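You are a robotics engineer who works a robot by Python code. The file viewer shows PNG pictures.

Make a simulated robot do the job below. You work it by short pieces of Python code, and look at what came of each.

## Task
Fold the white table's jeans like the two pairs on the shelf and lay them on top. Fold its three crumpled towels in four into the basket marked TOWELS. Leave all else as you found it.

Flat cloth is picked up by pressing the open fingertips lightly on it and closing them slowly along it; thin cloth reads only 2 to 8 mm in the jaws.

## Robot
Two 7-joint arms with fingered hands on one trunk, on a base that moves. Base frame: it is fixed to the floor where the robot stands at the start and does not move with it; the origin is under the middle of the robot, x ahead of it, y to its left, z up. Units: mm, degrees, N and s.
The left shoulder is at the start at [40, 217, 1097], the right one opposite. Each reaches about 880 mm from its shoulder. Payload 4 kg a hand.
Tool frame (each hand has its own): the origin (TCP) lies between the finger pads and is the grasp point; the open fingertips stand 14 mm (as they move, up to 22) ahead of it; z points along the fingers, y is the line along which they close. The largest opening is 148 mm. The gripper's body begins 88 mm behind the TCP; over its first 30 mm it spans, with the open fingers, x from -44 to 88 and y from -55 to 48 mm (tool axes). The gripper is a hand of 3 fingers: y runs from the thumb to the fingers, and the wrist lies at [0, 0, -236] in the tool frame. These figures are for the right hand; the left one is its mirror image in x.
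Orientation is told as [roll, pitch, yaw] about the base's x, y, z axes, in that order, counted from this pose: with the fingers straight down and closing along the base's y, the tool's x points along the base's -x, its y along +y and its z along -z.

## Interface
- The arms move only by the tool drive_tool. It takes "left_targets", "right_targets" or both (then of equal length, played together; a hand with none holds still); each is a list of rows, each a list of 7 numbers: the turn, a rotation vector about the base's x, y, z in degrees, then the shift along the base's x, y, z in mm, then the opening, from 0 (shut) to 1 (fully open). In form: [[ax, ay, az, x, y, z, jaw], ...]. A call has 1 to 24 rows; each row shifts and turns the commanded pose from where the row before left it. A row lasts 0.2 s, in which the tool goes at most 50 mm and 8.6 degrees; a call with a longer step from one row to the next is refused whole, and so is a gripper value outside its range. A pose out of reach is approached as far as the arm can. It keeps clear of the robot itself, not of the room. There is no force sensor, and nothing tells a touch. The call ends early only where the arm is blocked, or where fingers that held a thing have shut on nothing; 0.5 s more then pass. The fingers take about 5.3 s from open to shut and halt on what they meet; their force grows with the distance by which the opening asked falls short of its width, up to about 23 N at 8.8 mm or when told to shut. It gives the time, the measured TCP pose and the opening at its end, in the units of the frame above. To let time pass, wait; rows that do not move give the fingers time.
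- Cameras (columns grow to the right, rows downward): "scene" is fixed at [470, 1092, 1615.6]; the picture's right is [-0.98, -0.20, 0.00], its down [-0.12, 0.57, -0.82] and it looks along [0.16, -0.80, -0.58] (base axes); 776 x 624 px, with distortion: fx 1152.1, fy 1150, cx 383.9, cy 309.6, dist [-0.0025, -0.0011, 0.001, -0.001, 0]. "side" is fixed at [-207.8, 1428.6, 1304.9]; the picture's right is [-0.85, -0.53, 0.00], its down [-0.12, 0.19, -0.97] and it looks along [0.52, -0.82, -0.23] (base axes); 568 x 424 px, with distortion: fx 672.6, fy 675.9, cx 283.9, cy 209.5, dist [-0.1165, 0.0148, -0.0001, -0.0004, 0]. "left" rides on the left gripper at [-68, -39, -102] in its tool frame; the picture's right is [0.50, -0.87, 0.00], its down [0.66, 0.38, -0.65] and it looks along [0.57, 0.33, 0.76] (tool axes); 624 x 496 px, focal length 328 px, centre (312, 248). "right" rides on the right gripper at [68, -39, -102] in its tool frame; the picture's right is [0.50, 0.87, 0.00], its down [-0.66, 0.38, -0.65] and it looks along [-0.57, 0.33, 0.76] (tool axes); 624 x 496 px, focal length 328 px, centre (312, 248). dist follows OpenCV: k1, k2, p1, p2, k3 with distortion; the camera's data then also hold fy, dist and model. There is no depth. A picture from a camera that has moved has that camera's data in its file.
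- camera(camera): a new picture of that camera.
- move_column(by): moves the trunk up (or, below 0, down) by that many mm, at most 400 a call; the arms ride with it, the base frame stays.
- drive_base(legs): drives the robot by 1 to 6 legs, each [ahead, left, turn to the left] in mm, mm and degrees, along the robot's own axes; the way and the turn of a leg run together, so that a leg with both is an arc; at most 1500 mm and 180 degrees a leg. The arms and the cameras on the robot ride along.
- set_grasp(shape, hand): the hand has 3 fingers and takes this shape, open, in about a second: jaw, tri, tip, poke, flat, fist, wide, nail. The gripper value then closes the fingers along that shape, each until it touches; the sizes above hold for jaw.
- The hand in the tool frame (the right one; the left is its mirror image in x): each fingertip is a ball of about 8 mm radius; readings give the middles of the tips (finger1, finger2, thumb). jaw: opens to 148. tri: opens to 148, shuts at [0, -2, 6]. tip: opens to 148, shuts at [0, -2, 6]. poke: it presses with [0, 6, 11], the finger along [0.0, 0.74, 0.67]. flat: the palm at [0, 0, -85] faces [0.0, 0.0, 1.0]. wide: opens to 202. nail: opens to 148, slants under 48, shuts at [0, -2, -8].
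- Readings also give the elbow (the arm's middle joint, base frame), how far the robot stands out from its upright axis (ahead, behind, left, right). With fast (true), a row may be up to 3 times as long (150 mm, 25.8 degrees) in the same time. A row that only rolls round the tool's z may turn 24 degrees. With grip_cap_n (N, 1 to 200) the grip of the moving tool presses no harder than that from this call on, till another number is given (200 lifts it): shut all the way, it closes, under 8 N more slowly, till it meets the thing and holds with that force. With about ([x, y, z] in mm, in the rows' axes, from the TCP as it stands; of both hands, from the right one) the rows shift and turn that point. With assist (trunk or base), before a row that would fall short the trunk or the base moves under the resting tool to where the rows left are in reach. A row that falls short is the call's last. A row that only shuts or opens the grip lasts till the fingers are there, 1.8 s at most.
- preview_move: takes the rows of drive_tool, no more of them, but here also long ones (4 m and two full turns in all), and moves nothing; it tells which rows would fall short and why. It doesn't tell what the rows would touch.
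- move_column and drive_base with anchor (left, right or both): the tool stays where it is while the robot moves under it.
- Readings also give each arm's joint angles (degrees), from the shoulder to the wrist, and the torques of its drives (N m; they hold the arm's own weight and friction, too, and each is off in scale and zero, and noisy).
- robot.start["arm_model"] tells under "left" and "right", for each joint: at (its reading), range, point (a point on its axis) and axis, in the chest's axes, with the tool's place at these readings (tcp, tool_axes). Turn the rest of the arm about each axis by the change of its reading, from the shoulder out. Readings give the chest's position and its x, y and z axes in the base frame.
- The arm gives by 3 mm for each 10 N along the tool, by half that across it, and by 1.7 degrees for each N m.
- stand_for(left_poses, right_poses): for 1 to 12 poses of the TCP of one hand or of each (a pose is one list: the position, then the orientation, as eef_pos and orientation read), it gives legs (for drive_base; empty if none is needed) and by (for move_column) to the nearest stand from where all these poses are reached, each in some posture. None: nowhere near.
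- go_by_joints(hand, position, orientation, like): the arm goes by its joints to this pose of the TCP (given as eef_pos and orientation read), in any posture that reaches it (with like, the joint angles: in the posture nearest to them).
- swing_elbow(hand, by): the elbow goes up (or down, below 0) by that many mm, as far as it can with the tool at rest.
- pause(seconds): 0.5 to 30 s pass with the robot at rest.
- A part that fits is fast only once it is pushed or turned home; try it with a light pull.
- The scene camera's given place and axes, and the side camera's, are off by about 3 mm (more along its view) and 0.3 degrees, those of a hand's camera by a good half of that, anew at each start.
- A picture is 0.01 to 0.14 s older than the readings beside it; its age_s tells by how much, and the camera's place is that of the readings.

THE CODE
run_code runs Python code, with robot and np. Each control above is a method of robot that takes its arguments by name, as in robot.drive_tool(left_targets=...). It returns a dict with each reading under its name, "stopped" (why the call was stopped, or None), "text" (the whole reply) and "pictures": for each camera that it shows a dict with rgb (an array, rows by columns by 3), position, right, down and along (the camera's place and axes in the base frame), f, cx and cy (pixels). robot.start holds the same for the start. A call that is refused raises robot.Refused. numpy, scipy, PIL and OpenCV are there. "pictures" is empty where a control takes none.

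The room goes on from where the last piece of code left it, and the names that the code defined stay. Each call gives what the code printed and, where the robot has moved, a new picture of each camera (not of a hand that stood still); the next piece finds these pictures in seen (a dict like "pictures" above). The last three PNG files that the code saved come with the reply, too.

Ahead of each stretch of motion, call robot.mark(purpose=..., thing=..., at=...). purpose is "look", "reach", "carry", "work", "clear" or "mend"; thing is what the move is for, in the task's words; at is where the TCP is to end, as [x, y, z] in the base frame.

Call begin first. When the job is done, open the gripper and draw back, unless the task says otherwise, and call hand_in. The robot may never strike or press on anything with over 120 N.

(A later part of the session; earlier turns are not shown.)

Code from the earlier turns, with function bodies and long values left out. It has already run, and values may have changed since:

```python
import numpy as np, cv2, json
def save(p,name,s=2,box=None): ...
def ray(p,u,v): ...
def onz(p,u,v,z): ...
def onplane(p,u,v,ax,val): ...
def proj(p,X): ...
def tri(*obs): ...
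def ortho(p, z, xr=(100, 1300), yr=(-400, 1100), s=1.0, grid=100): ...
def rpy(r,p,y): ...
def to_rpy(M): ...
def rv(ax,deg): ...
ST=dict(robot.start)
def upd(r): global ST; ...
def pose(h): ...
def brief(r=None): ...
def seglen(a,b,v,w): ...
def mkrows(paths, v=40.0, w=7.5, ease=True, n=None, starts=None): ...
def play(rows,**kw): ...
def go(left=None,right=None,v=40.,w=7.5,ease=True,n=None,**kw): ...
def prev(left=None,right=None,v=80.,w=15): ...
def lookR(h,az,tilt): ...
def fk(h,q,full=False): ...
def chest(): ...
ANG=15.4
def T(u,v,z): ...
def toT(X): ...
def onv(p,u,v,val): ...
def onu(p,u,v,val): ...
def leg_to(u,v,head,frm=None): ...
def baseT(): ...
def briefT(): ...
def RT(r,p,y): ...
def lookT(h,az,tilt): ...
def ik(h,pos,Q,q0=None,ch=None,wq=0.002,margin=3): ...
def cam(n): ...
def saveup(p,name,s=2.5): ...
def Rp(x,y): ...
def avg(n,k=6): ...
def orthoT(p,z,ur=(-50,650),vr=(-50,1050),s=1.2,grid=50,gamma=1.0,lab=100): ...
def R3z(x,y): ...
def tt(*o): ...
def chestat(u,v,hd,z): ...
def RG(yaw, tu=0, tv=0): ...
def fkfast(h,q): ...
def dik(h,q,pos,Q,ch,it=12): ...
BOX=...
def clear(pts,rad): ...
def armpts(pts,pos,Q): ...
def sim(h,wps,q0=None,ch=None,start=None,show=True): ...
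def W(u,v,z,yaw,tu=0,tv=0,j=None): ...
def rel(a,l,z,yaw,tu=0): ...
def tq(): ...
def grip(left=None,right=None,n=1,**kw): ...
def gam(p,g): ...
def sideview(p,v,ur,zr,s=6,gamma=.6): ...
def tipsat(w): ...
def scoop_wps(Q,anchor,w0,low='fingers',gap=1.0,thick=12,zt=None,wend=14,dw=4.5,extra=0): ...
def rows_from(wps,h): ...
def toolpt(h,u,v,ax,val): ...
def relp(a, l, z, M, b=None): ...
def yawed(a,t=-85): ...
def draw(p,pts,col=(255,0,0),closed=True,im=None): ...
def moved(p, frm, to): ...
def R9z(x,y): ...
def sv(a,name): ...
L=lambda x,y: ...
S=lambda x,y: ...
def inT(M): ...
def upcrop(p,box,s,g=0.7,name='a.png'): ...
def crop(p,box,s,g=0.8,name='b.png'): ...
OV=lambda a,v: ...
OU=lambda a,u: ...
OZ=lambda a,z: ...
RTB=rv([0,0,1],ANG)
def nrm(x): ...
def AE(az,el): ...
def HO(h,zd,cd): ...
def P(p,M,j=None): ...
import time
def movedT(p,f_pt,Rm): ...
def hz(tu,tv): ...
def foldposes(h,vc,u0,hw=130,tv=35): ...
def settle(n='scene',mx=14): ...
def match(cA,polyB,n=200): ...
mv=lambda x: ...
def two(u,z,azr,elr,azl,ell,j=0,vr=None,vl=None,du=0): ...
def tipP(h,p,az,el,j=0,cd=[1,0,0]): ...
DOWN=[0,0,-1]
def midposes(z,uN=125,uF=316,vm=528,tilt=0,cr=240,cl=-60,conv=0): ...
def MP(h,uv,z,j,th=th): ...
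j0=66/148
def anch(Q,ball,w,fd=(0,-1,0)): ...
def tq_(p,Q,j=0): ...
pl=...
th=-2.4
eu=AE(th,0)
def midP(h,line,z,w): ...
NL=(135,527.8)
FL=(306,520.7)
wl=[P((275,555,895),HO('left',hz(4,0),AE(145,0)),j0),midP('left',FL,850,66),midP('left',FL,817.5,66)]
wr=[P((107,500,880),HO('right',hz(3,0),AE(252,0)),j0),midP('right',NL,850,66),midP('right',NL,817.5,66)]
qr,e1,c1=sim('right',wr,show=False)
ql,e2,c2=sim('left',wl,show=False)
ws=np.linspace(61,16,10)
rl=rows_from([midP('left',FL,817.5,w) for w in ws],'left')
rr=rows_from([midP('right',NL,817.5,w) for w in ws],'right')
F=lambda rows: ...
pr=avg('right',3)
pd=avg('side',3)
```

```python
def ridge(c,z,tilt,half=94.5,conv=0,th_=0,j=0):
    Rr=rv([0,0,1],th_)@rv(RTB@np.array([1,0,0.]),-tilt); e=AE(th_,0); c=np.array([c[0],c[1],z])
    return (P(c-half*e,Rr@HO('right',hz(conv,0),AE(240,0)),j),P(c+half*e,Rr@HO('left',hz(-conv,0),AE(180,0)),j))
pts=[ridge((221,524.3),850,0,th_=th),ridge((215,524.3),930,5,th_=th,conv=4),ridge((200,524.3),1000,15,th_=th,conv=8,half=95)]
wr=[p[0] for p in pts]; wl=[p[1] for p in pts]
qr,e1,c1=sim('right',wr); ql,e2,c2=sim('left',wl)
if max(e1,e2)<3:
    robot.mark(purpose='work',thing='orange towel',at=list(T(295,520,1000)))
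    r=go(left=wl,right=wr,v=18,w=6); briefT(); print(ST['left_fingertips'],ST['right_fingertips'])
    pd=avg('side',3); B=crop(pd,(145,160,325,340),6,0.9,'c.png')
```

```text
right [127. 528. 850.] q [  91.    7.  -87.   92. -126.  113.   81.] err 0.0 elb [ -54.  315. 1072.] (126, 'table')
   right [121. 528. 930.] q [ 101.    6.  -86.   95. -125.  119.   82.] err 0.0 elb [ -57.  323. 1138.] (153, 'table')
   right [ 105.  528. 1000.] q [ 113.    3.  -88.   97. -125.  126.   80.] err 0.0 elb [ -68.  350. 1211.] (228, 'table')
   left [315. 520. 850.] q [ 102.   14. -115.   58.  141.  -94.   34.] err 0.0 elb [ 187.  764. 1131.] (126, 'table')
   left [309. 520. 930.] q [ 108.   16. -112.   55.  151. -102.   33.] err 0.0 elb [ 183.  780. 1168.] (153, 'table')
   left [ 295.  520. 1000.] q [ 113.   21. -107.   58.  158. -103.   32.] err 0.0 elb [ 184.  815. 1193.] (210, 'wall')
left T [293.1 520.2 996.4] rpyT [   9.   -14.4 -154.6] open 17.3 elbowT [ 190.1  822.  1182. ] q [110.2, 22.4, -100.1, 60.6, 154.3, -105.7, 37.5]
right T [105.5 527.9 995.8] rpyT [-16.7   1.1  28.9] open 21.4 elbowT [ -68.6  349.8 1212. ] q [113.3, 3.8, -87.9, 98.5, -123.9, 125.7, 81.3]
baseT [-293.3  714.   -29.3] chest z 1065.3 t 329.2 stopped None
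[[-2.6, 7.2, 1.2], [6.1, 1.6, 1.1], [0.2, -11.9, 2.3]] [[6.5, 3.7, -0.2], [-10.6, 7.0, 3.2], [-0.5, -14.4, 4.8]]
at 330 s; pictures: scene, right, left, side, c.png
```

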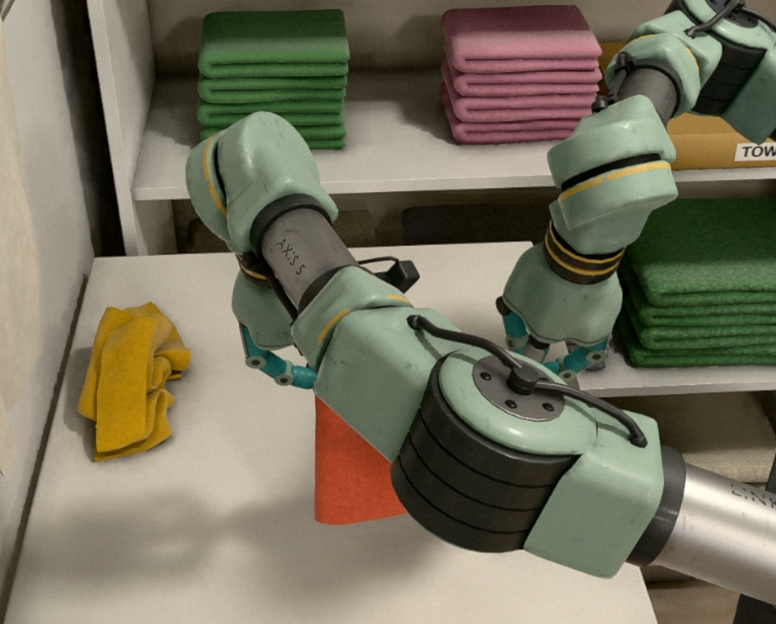

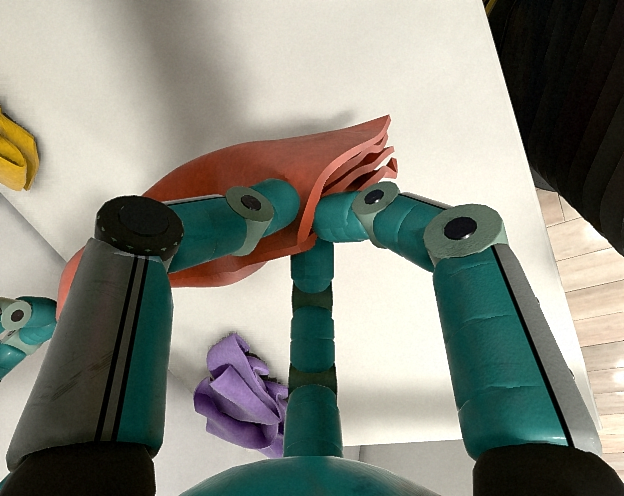

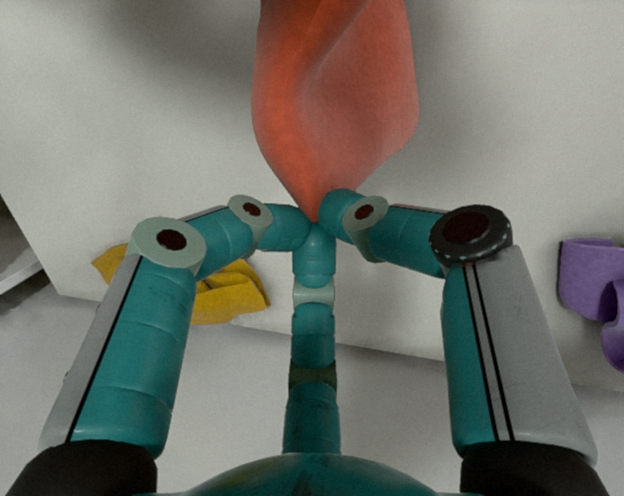

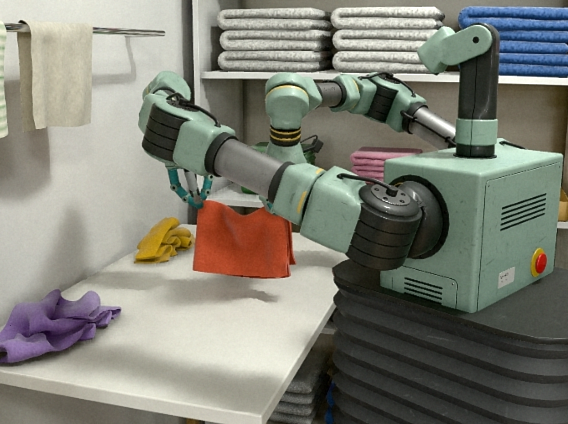

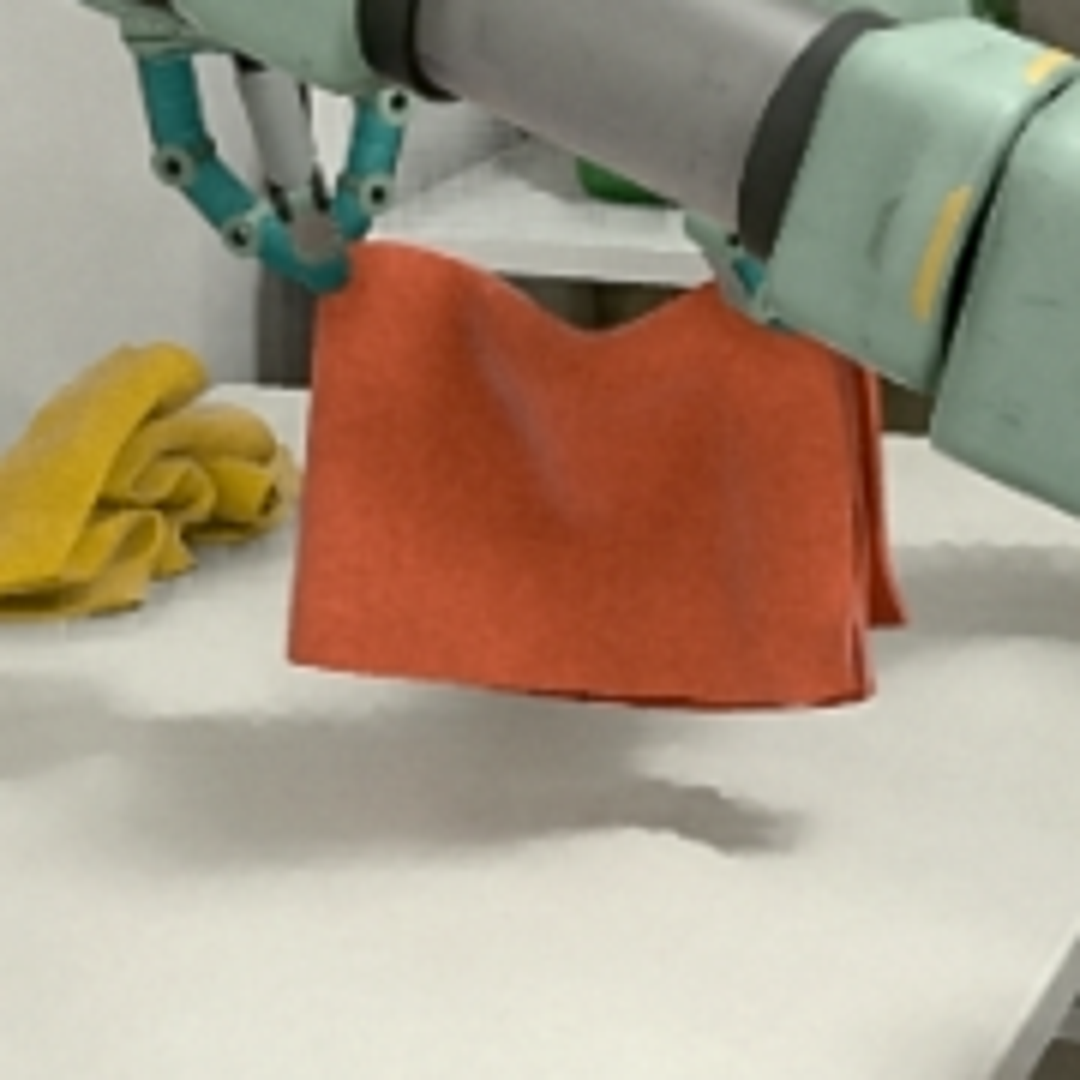

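```python
BOX.pop('tray',None)
BOX['trayF']=((-530,-135),(-62,-43),(866,932)); BOX['trayL']=((-155,-135),(-380,-43),(866,932)); BOX['trayR']=((-530,-512),(-380,-43),(866,932)); BOX['trayB']=((-530,-135),(-380,-365),(866,932))
b=baseT(); hd=b[2]
def carry(ah,z,tilt,conv,half=100,left=0):
    c=np.array(b[:2],float)+ah*AE(hd,0)[:2]+left*AE(hd+90,0)[:2]
    return ridge(c,z,tilt,half=half,conv=conv,th_=hd+90)
pts=[ridge((170,505),1050,25,half=98,conv=12,th_=30),carry(480,1100,45,15)]
wr=[p[0] for p in pts]; wl=[p[1] for p in pts]
qr,e1,c1=sim('right',wr); ql,e2,c2=sim('left',wl)
for bv in (520,560):
    ch=chestat(-300,bv,-90,1065); print('tray',bv)
    uc=-310
    tp=[ridge((uc,bv-480),1100,45,half=100,conv=15),ridge((uc,-80),1095,68,half=100,conv=15),ridge((uc,-300),1030,70,half=100,conv=14),ridge((uc,-290),985,65,half=100,conv=14),ridge((uc,-240),925,55,half=100,conv=14),ridge((uc,-210),895,50,half=100,conv=14)]
    sim('right',[p[0] for p in tp],q0=qr,ch=ch); sim('left',[p[1] for p in tp],q0=ql,ch=ch)
```

```text
right [  85.  456. 1050.] q [ 120.   20.  -88.  114. -124.  115.   53.] err 0.0 elb [-145.  274. 1245.] (249, 'up1')
   right [  76.  392. 1100.] q [ 120.   42.  -84.  128. -128.   94.   26.] err 0.0 elb [-252.  192. 1215.] (167, 'up1')
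   left [ 255.  554. 1050.] q [ 122.   38. -104.   91.  140.  -80.   71.] err 0.0 elb [ 178.  931. 1220.] (228, 'wall')
   left [ 174.  566. 1100.] q [ 143.   38. -114.  128.  102.  -66.  137.] err 0.1 elb [ 116.  970. 1302.] (242, 'table')
tray 520
   right [-410.   40. 1100.] q [ 120.   43.  -84.  127. -128.   94.   25.] err 0.1 elb [-744.  236. 1211.] (128, 'up1')
   right [-410.  -80. 1095.] q [ 108.   42.  -91.  121. -160.   79.   30.] err 0.0 elb [-739.  207. 1157.] (70, 'panel')
   right [-410. -300. 1030.] q [  94.   23.  -89.   66. -148.   42.   17.] err 0.1 elb [-634.  138. 1090.] (-26, 'panel')
   right [-410. -290.  985.] q [  92.   24.  -91.   68. -146.   43.   16.] err 0.0 elb [-638.  138. 1077.] (-26, 'panel')
   right [-410. -240.  925.] q [  91.   28.  -93.   78. -143.   51.   18.] err 0.0 elb [-661.  148. 1069.] (-27, 'panel')
   right [-410. -210.  895.] q [  90.   30.  -95.   84. -143.   55.   19.] err 0.0 elb [-673.  153. 1064.] (-17, 'panel')
   left [-210.   40. 1100.] q [ 142.   37. -113.  127.  102.  -66.  138.] err 0.2 elb [ 113.  288. 1304.] (128, 'up1')
   left [-210.  -80. 1095.] q [ 125.   36. -114.  121.   59.  -67.  148.] err 0.0 elb [ 108.  225. 1238.] (71, 'up1')
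   left [-210. -300. 1030.] q [ 107.   18. -118.   65.   51.  -30.  121.] err 0.2 elb [   4.  141. 1157.] (31, 'pink')
   left [-210. -290.  985.] q [ 105.   18. -120.   67.   55.  -30.  120.] err 0.0 elb [   5.  139. 1147.] (13, 'pink')
   left [-210. -240.  925.] q [ 106.   21. -123.   78.   62.  -34.  123.] err 0.0 elb [  23.  144. 1149.] (10, 'pink')
   left [-210. -210.  895.] q [ 106.   22. -124.   83.   64.  -37.  125.] err 0.0 elb [  31.  147. 1148.] (1, 'trayL')
tray 560
   right [-410.   80. 1100.] q [ 120.   43.  -84.  127. -128.   94.   25.] err 0.1 elb [-744.  276. 1211.] (167, 'up1')
   right [-410.  -80. 1095.] q [ 106.   40.  -89.  113. -158.   73.   27.] err 0.0 elb [-728.  236. 1148.] (70, 'panel')
   right [-410. -300. 1030.] q [  93.   16.  -88.   48. -133.   34.    3.] err 0.1 elb [-588.  166. 1087.] (-16, 'panel')
   right [-410. -290.  985.] q [  91.   17.  -89.   50. -132.   36.    2.] err 0.0 elb [-593.  166. 1073.] (-17, 'panel')
   right [-410. -240.  925.] q [  90.   22.  -92.   64. -134.   46.    8.] err 0.0 elb [-628.  175. 1064.] (-18, 'panel')
   right [-410. -210.  895.] q [  89.   25.  -94.   70. -135.   50.   10.] err 0.0 elb [-644.  181. 1060.] (-9, 'panel')
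   left [-210.   80. 1100.] q [ 142.   37. -113.  127.  102.  -66.  138.] err 0.2 elb [ 113.  328. 1304.] (167, 'up1')
   left [-210.  -80. 1095.] q [ 122.   35. -112.  112.   58.  -61.  141.] err 0.0 elb [  99.  251. 1226.] (71, 'up1')
   left [-210. -300. 1030.] q [ 105.   10. -124.   47.   71.  -18.   99.] err 0.2 elb [ -43.  169. 1145.] (31, 'pink')
   left [-210. -290.  985.] q [ 103.   11. -125.   49.   76.  -19.   97.] err 0.1 elb [ -40.  167. 1134.] (13, 'pink')
   left [-210. -240.  925.] q [ 104.   15. -126.   63.   76.  -26.  106.] err 0.1 elb [ -11.  173. 1140.] (10, 'pink')
   left [-210. -210.  895.] q [ 105.   17. -127.   70.   76.  -29.  110.] err 0.0 elb [   1.  176. 1141.] (1, 'trayL')
at 330 s; pictures: none, as the robot has not moved
```

```python
def ridge(c,z,tilt,half=94.5,conv=0,th_=0,j=0,convL=None):
    Rr=rv([0,0,1],th_)@rv(RTB@np.array([1,0,0.]),-tilt); e=AE(th_,0); c=np.array([c[0],c[1],z])
    cl=conv if convL is None else convL
    return (P(c-half*e,Rr@HO('right',hz(conv,0),AE(240,0)),j),P(c+half*e,Rr@HO('left',hz(-cl,0),AE(180,0)),j))
qr_c,ql_c=qr.copy(),ql.copy()
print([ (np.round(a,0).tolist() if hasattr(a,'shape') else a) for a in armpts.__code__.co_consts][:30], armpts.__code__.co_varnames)
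res=[]
t0=time.time()
for (bu,bv,hd_,cz) in [(-290,560,-90,1065),(-290,590,-90,1065),(-290,560,-100,1065),(-290,560,-100,1130),(-290,520,-105,1065)]:
  ch=chestat(bu,bv,hd_,cz)
  for uc,cr,cl in [(-300,0,0),(-300,5,5),(-320,0,5)]:
    kw=dict(half=100,conv=cr,convL=cl)
    tp=[ridge((uc,40),1100,45,half=100,conv=12),ridge((uc,-80),1095,55,half=100,conv=10),ridge((uc,-300),1030,66,**kw),ridge((uc,-290),985,60,**kw),ridge((uc,-210),895,45,**kw)]
    _,e1,c1=sim('right',[p[0] for p in tp],q0=qr_c,ch=ch,show=False); _,e2,c2=sim('left',[p[1] for p in tp],q0=ql_c,ch=ch,show=False)
    print((bu,bv,hd_,cz),(uc,cr,cl),round(e1,1),c1,round(e2,1),c2)
print(time.time()-t0)
```

```text
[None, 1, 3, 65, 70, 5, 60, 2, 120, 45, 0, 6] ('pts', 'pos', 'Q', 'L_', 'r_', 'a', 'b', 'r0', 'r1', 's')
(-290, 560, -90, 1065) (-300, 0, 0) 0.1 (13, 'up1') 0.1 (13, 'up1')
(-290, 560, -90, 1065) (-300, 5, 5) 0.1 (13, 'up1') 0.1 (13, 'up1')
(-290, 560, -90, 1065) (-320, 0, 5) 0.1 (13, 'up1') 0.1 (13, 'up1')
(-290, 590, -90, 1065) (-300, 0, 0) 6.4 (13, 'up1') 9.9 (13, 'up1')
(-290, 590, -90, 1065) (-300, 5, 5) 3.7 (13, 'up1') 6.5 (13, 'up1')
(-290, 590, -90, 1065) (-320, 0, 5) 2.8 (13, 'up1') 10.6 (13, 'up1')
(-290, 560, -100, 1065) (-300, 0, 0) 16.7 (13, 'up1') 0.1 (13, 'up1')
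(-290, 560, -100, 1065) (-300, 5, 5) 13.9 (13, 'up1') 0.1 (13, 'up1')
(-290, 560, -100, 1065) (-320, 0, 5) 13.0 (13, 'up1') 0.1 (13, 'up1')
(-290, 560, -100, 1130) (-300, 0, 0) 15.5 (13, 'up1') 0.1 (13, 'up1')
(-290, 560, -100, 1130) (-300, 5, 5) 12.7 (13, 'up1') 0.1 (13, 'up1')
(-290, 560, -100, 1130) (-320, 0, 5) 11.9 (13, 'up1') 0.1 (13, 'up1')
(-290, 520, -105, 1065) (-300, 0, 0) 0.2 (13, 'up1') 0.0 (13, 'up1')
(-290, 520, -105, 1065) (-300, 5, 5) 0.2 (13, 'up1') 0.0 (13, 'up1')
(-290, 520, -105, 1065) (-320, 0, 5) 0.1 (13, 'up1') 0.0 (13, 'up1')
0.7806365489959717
at 330 s; pictures: none, as the robot has not moved
```

```python
for (bu,bv,hd_,cz) in [(-292,555,-91,1065)]:
  ch=chestat(bu,bv,hd_,cz)
  for uc,cr,cl in [(-305,0,0)]:
    kw=dict(half=100,conv=cr,convL=cl)
    tp=[ridge((uc,75),1100,45,half=100,conv=12),ridge((uc,-70),1100,58,half=100,conv=8),ridge((uc,-150),1080,68,half=100,conv=4),ridge((uc,-320),1025,73,**kw),ridge((uc,-290),985,66,**kw),ridge((uc,-240),925,58,**kw),ridge((uc,-210),895,52,**kw)]
    sim('right',[p[0] for p in tp],q0=qr_c,ch=ch); sim('left',[p[1] for p in tp],q0=ql_c,ch=ch)
```

```text
right [-405.   75. 1100.] q [ 121.   40.  -85.  127. -129.   96.   25.] err 0.0 elb [-728.  273. 1222.] (163, 'up1')
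   right [-405.  -70. 1100.] q [ 113.   34.  -92.  108. -147.   84.   22.] err 0.0 elb [-695.  233. 1191.] (56, 'up1')
   right [-405. -150. 1080.] q [ 106.   29.  -95.   97. -162.   77.   28.] err 0.0 elb [-665.  204. 1156.] (48, 'up1')
   right [-405. -320. 1025.] q [  93.    6.  -92.   38. -156.   42.   21.] err 0.1 elb [-525.  158. 1085.] (29, 'panel')
   right [-405. -290.  985.] q [  93.   11.  -94.   51. -154.   52.   21.] err 0.1 elb [-556.  160. 1083.] (30, 'panel')
   right [-405. -240.  925.] q [  92.   17.  -97.   66. -155.   61.   23.] err 0.0 elb [-592.  166. 1074.] (31, 'panel')
   right [-405. -210.  895.] q [  92.   18.  -99.   72. -152.   66.   22.] err 0.0 elb [-604.  169. 1072.] (14, 'trayF')
   left [-205.   75. 1100.] q [ 144.   35. -115.  127.  103.  -69.  141.] err 0.0 elb [ 106.  320. 1316.] (163, 'up1')
   left [-205.  -70. 1100.] q [ 131.   29. -117.  109.   80.  -66.  139.] err 0.0 elb [  73.  253. 1273.] (56, 'up1')
   left [-205. -150. 1080.] q [ 121.   24. -118.   98.   61.  -66.  145.] err 0.0 elb [  43.  211. 1231.] (48, 'up1')
   left [-205. -320. 1025.] q [ 101.    5. -120.   41.   56.  -37.  120.] err 0.1 elb [ -81.  154. 1124.] (43, 'up1')
   left [-205. -290.  985.] q [ 102.    9. -120.   53.   61.  -44.  122.] err 0.1 elb [ -55.  156. 1131.] (54, 'pink')
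   left [-205. -240.  925.] q [ 103.   13. -121.   67.   63.  -52.  129.] err 0.0 elb [ -27.  159. 1132.] (31, 'trayL')
   left [-205. -210.  895.] q [ 103.   14. -121.   73.   69.  -55.  130.] err 0.0 elb [ -17.  161. 1133.] (14, 'trayF')
at 330 s; pictures: none, as the robot has not moved
```

```python
pts=[ridge((170,505),1050,25,half=98,conv=10,th_=30),carry(480,1100,45,12)]
wr=[p[0] for p in pts]; wl=[p[1] for p in pts]
qr,e1,c1=sim('right',wr,show=False); ql,e2,c2=sim('left',wl,show=False); print(e1,e2,c1,c2)
if max(e1,e2)<3:
    robot.mark(purpose='carry',thing='orange towel',at=list(T(-205,-210,895)))
    r=go(left=wl,right=wr,v=25,w=6)
    lg=leg_to(-303,555,ANG-91); print(lg)
    upd(robot.drive_base(legs=[lg])); briefT(); print(ST['left_fingertips'],ST['right_fingertips'])
```

```text
0.01210470408650634 0.1364559314323683 (175, 'up1') (230, 'wall')
[139.76723987152693, -91.93030513501242, -61.69999999999999]
left T [-204.1   78.7 1100.4] rpyT [  38.   -28.5 -165.1] open 3.5 elbowT [ 109.1  324.7 1306. ] q [142.8, 36.6, -111.1, 127.9, 104.4, -72.2, 140.8]
right T [-404.9   78.1 1100.5] rpyT [-44.5  13.4  30.5] open 18.9 elbowT [-731.1  267.8 1229. ] q [122.6, 40.1, -85.5, 127.9, -128.5, 97.0, 27.0]
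baseT [-302.3  559.   -90. ] chest z 1064.7 t 338.2 stopped stopped in leg 1: the held thing left the tool; the commanded pose is now the measured one
[[-5.1, 2.1, 4.6], [4.6, 2.1, 5.9], [0.0, -7.0, 3.6]] [[3.5, 3.5, 0.2], [-10.6, 4.5, 3.0], [0.0, -14.9, 4.0]]
at 339 s; pictures: scene, right, left, side
```

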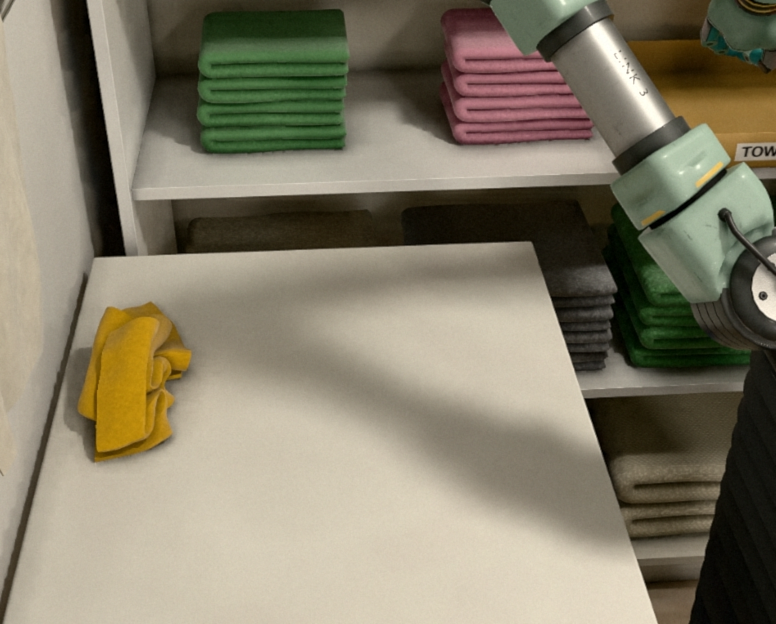

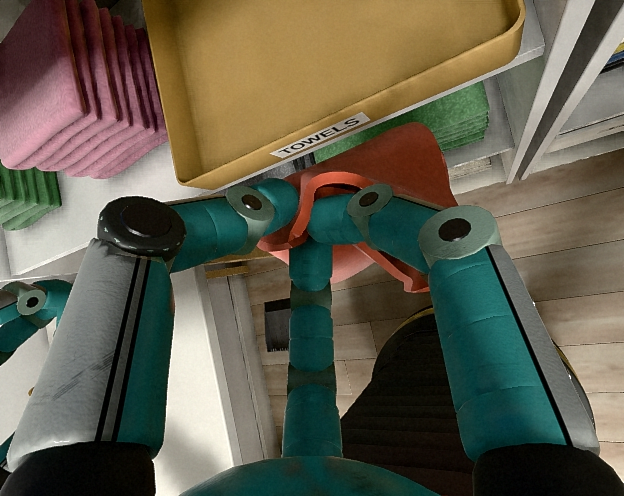

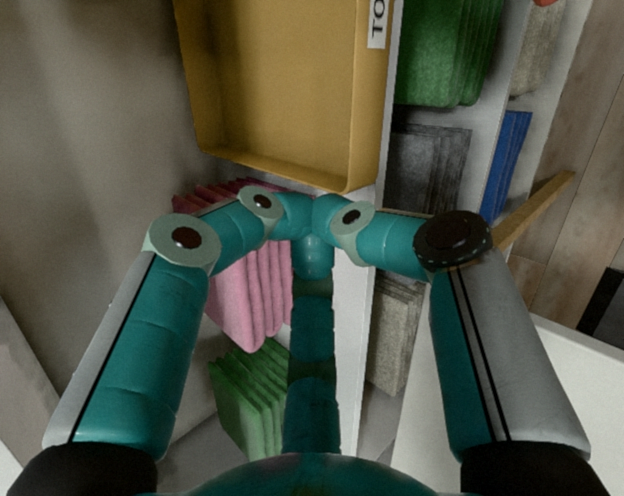

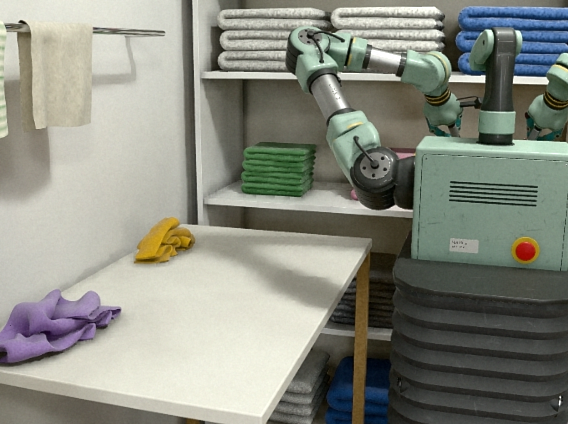

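```python
settle('right')
pr=avg('right',4); pl=avg('left',3); ps=avg('scene',2)
A=crop(pr,(200,90,520,340),4,0.65,'a.png')
B=crop(pl,(424,0,624,120),4,0.7,'b.png')
print(toT(pr['position']))
```

```text
still after 8
[-463.4   94.1 1212.9]
at 355 s; pictures: a.png, b.png
```

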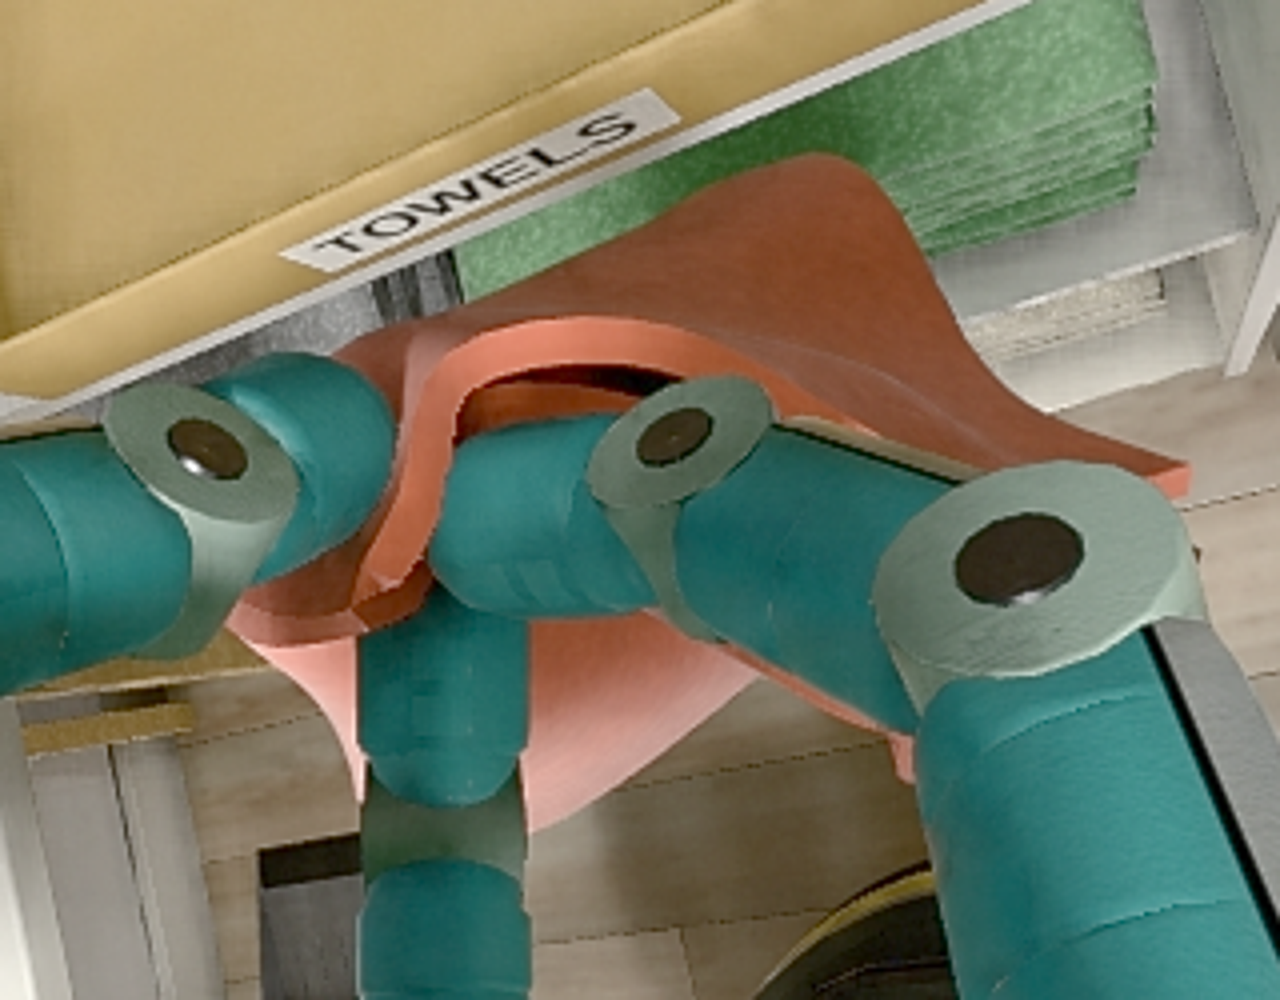

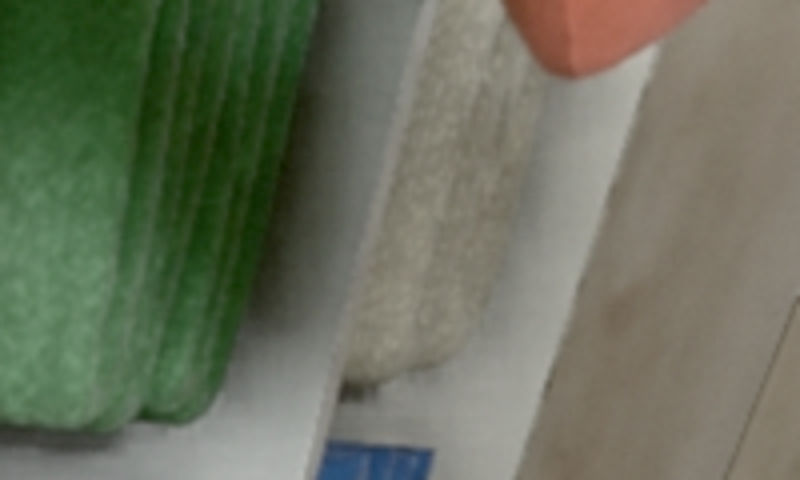

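```python
o,d=ray(pl,*B(570,76)[1:]) if False else (None,None)
for v in (40,60,80,100): 
    X=OV(B(570,76),v); print(X,np.linalg.norm(X-np.array([-405,74,1096])))
def LG(p,az,el,j):
    zd=AE(az,el); up=nrm(np.array([0,0,1.])-zd*zd[2]); rear=nrm(np.cross(zd,up)); rear=rear if rear[1]>0 else -rear
    return P(p,HO('left',zd,0.866*up+0.5*rear),j)
wl=[P((-190,105,1010),HO('left',nrm([-0.6,-0.45,-0.6]),[-0.5,0.3,0.5]),0.3),LG((-235,105,925),200,-15,0.55)]
ql,e2,c2=sim('left',wl)
```

```text
[-308.   40.  632.] 475.24835612551044
[-300.   60.  722.] 388.711975632344
[-292.   80.  812.] 305.71391855785697
[-284.  100.  902.] 230.1151885469536
   left [-190.  105. 1010.] q [ 120.   59. -106.  133.   97.  -46.  116.] err 0.1 elb [ 211.  332. 1164.] (176, 'up1')
   left [-235.  105.  925.] q [ 80.  61. -94. 126. 108. -10.  64.] err 0.2 elb [ 218.  321. 1029.] (128, 'table')
at 355 s; pictures: none, as the robot has not moved
```

```python
Gq=np.array([-312,100,946.]); zd=AE(203,-37)
wl=[LG(Gq-100*zd,203,-37,0.45)]
ql,e2,c2=sim('left',wl); sim('left',wl+[LG(Gq,203,-37,0.45)])
if e2<3:
    robot.mark(purpose='mend',thing='free end of the orange towel',at=list(T(*Gq)))
    r=go(left=wl,v=15,w=6); briefT()
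    pl0=pl; pl=avg('left',3); pr=avg('right',3)
    A=crop(pl,(0,0,624,496),2,0.7,'a.png')
```

```text
left [-238.  131. 1006.] q [ 115.   55. -103.  132.  105.  -40.  114.] err 0.1 elb [ 195.  306. 1157.] (176, 'up1')
   left [-238.  131. 1006.] q [ 115.   55. -103.  132.  105.  -40.  114.] err 0.1 elb [ 195.  306. 1157.] (176, 'up1')
   left [-312.  100.  946.] q [ 104.   41. -104.  127.   79.  -36.  132.] err 0.0 elb [ 131.  234. 1132.] (155, 'trayF')
left T [-237.8  131.2 1006.4] rpyT [   0.   -52.8 -157. ] open 67.8 elbowT [ 196.3  305.9 1159. ] q [115.2, 55.0, -102.5, 132.7, 104.3, -40.2, 115.6]
right T [-404.5   78.1 1100.6] rpyT [-44.5  13.4  30.5] open 18.9 elbowT [-731.1  267.8 1229. ] q [122.6, 40.1, -85.5, 127.9, -128.5, 97.0, 27.0]
baseT [-302.3  559.   -90. ] chest z 1064.7 t 357.5 stopped None
at 358 s; pictures: scene, left, side, a.png
```

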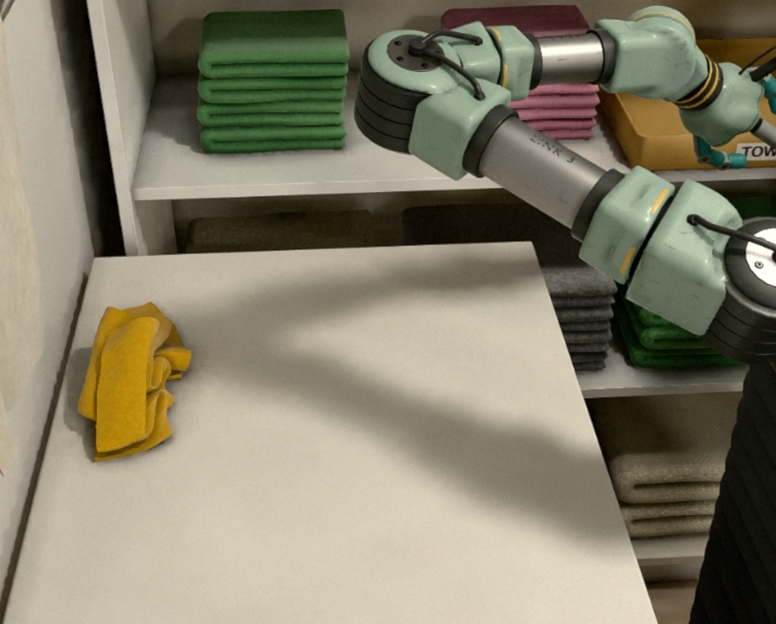

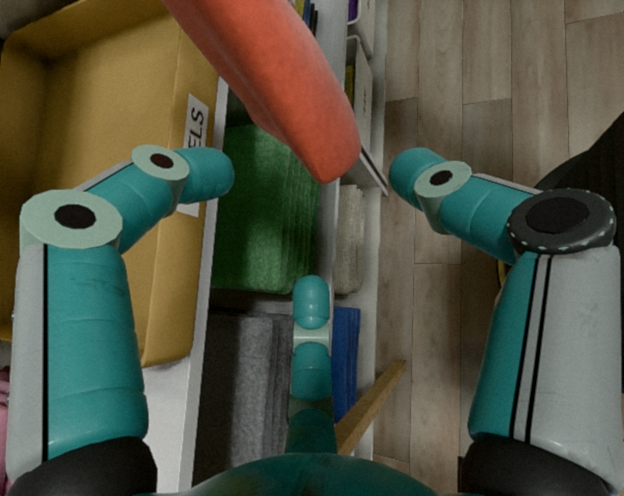

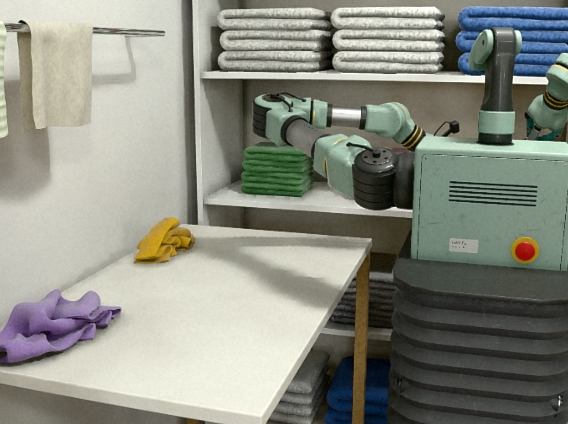

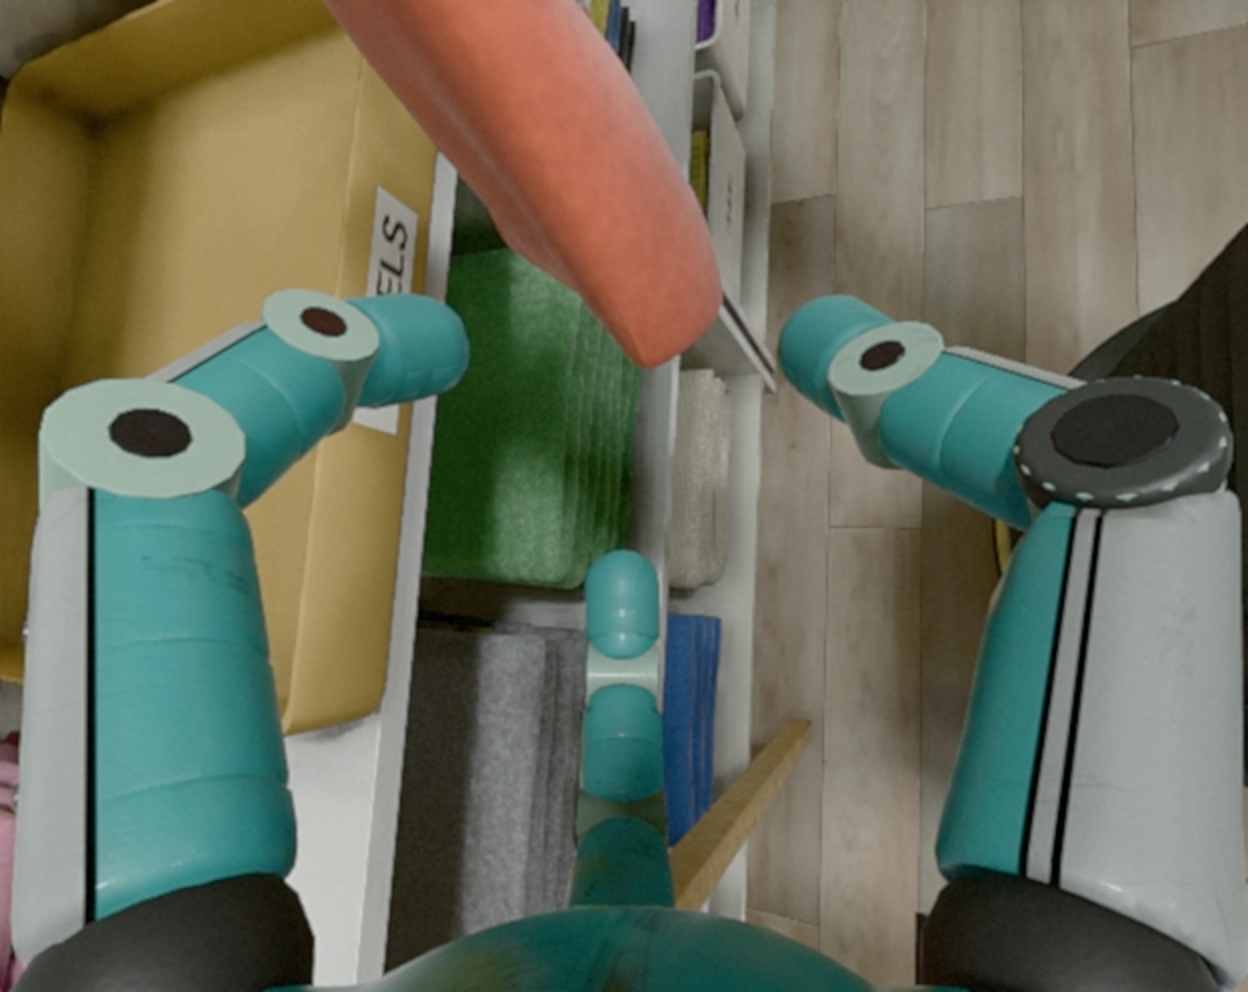

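```python
X,res=tt(A(652,364),B(570,76)); print(X,res,np.linalg.norm(X-np.array([-405,74,1096])))
print(toT(pl['position']))
for a in [(720,290),(590,310),(505,240),(580,0),(330,0),(620,250),(560,130)]:
    print(a,[OZ(A(*a),z).tolist() for z in (900,930,960,990,1020)])
# tray inner measures
for nm,a,z in [('rimFL',(283,725),930),('floorBR',(97,125),870),('rimBR',(25,65),930)]: print(nm,OZ(A(*a),z))
sv(orthoT(pl0,871,(-560,-100),(-420,0),2.2,50),'b.png'); sv(orthoT(pr,871,(-560,-100),(-420,0),2.2,50),'c.png')
```

```text
[-281.   106.8  932.6] [0.1, 0.1] 207.70061278851654
[-214.5  184.  1121.9]
(720, 290) [[-319.0, 119.0, 900.0], [-305.0, 127.0, 930.0], [-290.0, 136.0, 960.0], [-276.0, 145.0, 990.0], [-262.0, 154.0, 1020.0]]
(590, 310) [[-317.0, 66.0, 900.0], [-303.0, 82.0, 930.0], [-289.0, 98.0, 960.0], [-275.0, 114.0, 990.0], [-261.0, 130.0, 1020.0]]
(505, 240) [[-353.0, 22.0, 900.0], [-334.0, 44.0, 930.0], [-316.0, 66.0, 960.0], [-297.0, 88.0, 990.0], [-278.0, 110.0, 1020.0]]
(580, 0) [[-458.0, 50.0, 900.0], [-425.0, 68.0, 930.0], [-392.0, 86.0, 960.0], [-359.0, 105.0, 990.0], [-326.0, 123.0, 1020.0]]
(330, 0) [[-508.0, -104.0, 900.0], [-468.0, -65.0, 930.0], [-429.0, -26.0, 960.0], [-389.0, 13.0, 990.0], [-349.0, 52.0, 1020.0]]
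(620, 250) [[-340.0, 77.0, 900.0], [-323.0, 92.0, 930.0], [-306.0, 106.0, 960.0], [-289.0, 120.0, 990.0], [-272.0, 135.0, 1020.0]]
(560, 130) [[-399.0, 45.0, 900.0], [-374.0, 64.0, 930.0], [-349.0, 83.0, 960.0], [-324.0, 102.0, 990.0], [-299.0, 120.0, 1020.0]]
rimFL [-147.  -41.  930.]
floorBR [-521. -375.  870.]
rimBR [-511. -336.  930.]
at 358 s; pictures: b.png, c.png
```

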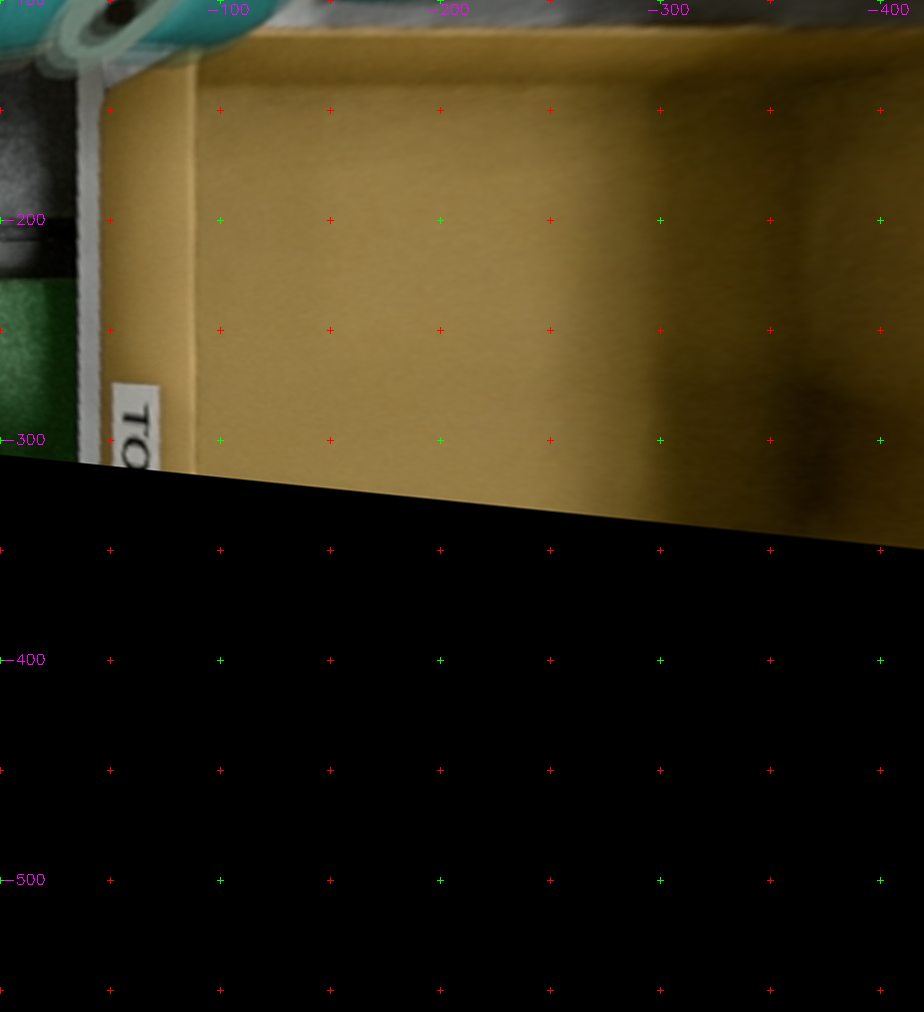

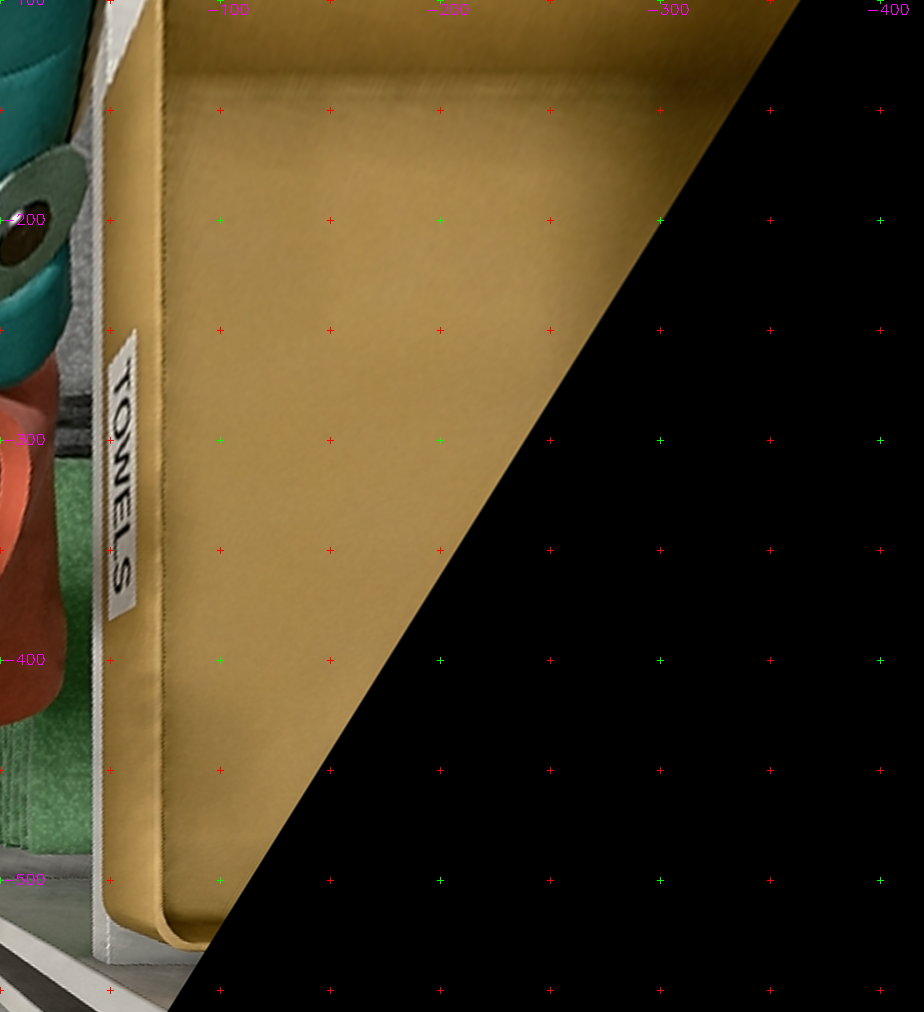

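```python
tip=np.array([-319,98,945.]); zd=AE(200,-37); front=AE(290,0)
G=tip-6*zd
wl=[LG(G-55*zd+11*front,200,-37,0.58),LG(G+11*front,200,-37,0.58)]
ql,e2,c2=sim('left',wl)
r=go(left=wl,v=14,w=5)
pl2=cam('left'); A2=crop(pl2,(100,0,530,360),2.5,0.7,'a.png')
briefT()
```

```text
left [-269.  104.  982.] q [ 109.   48. -102.  125.  103.  -37.  109.] err 0.0 elb [ 167.  269. 1145.] (172, 'trayF')
   left [-311.   89.  949.] q [ 105.   41. -104.  122.   90.  -33.  118.] err 0.0 elb [ 131.  233. 1133.] (142, 'trayF')
left T [-311.6   89.3  947.5] rpyT [  -0.4  -53.2 -159.4] open 84.8 elbowT [ 132.7  233.1 1129. ] q [103.8, 41.1, -102.7, 123.6, 87.8, -34.5, 121.0]
right T [-404.8   78.  1100.5] rpyT [-44.5  13.4  30.5] open 18.9 elbowT [-731.1  267.8 1229. ] q [122.7, 40.1, -85.4, 128.0, -128.5, 97.0, 27.0]
baseT [-302.3  559.   -90. ] chest z 1064.7 t 359.8 stopped None
at 360 s; pictures: scene, left, side, a.png
```

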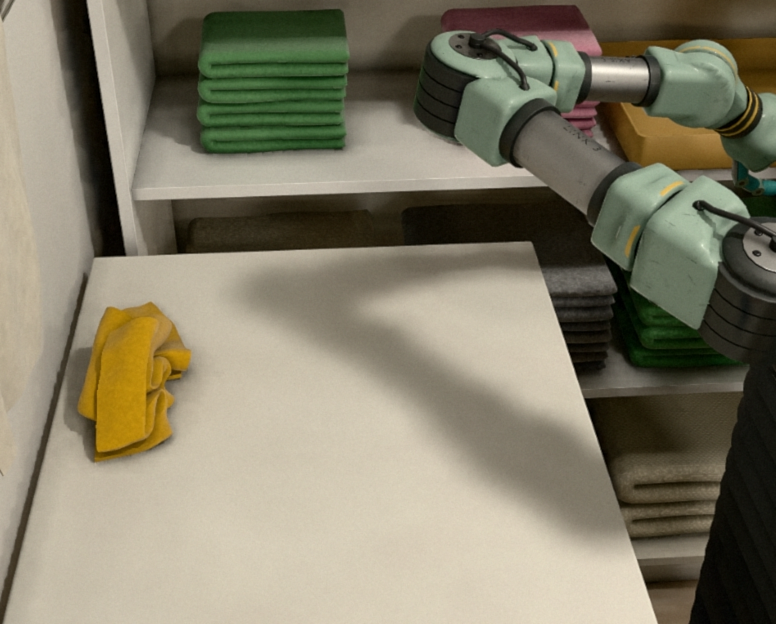

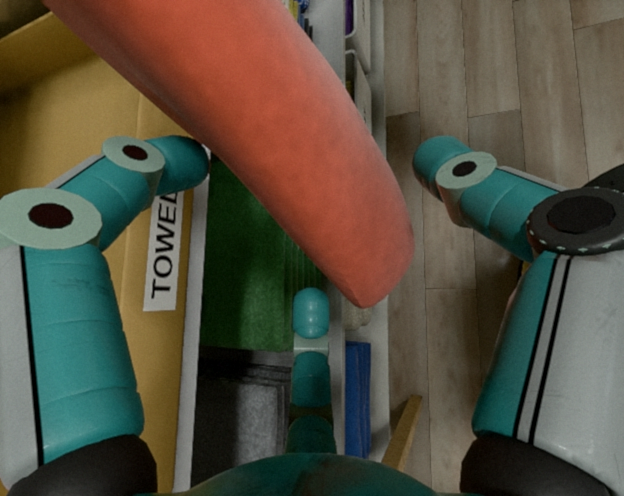

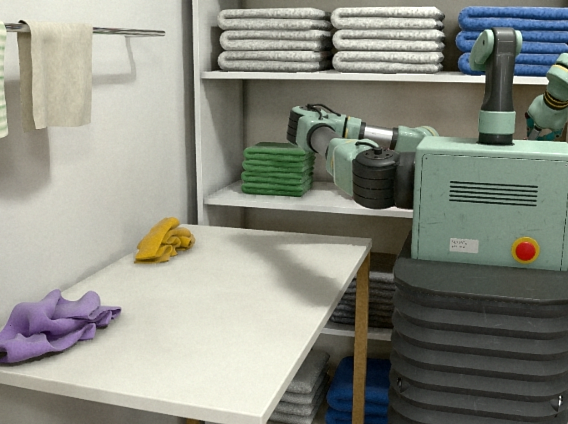

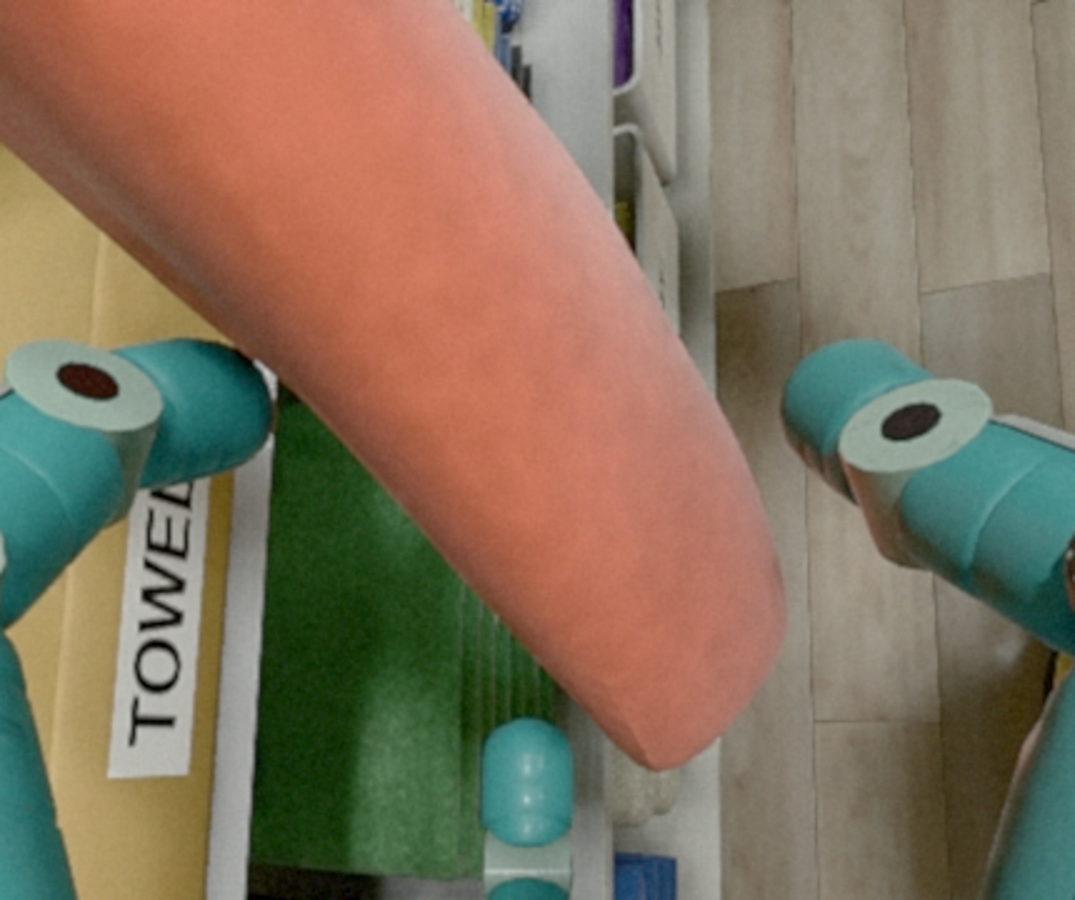

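```python
Gf=G+4*zd+2*front
wps=[LG(G+11*front*(1-s)+(Gf-G)*s,200,-37,(85-65*s)/148) for s in np.linspace(0.08,1,12)]
upd(robot.drive_tool(left_targets=F(rows_from(wps,'left'))))
grip(left=0.0,n=1); briefT(); print(ST['left_fingertips'],ST['right_fingertips'])
print(np.linalg.norm(np.array(ST['left_eef_pos'])+6*pose('left')[1][:,2]-np.array(ST['right_eef_pos'])-6*pose('right')[1][:,2]))
```

```text
left T [-316.9   97.2  947.3] rpyT [   0.6  -53.  -160.8] open 17.9 elbowT [ 128.7  230.1 1130. ] q [103.8, 40.5, -102.4, 125.0, 85.4, -35.5, 124.0]
right T [-404.8   78.  1100.3] rpyT [-44.5  13.4  30.5] open 18.9 elbowT [-731.1  267.8 1229. ] q [122.7, 40.1, -85.5, 128.0, -128.4, 97.0, 27.0]
baseT [-302.3  559.   -90. ] chest z 1064.7 t 366.2 stopped None
[[-9.0, 6.5, 2.8], [1.8, 6.8, 0.5], [0.2, -14.7, 5.0]] [[3.5, 3.5, 0.2], [-10.6, 4.5, 3.0], [0.0, -14.9, 4.0]]
174.54477122245072
at 366 s; pictures: scene, left, side
```

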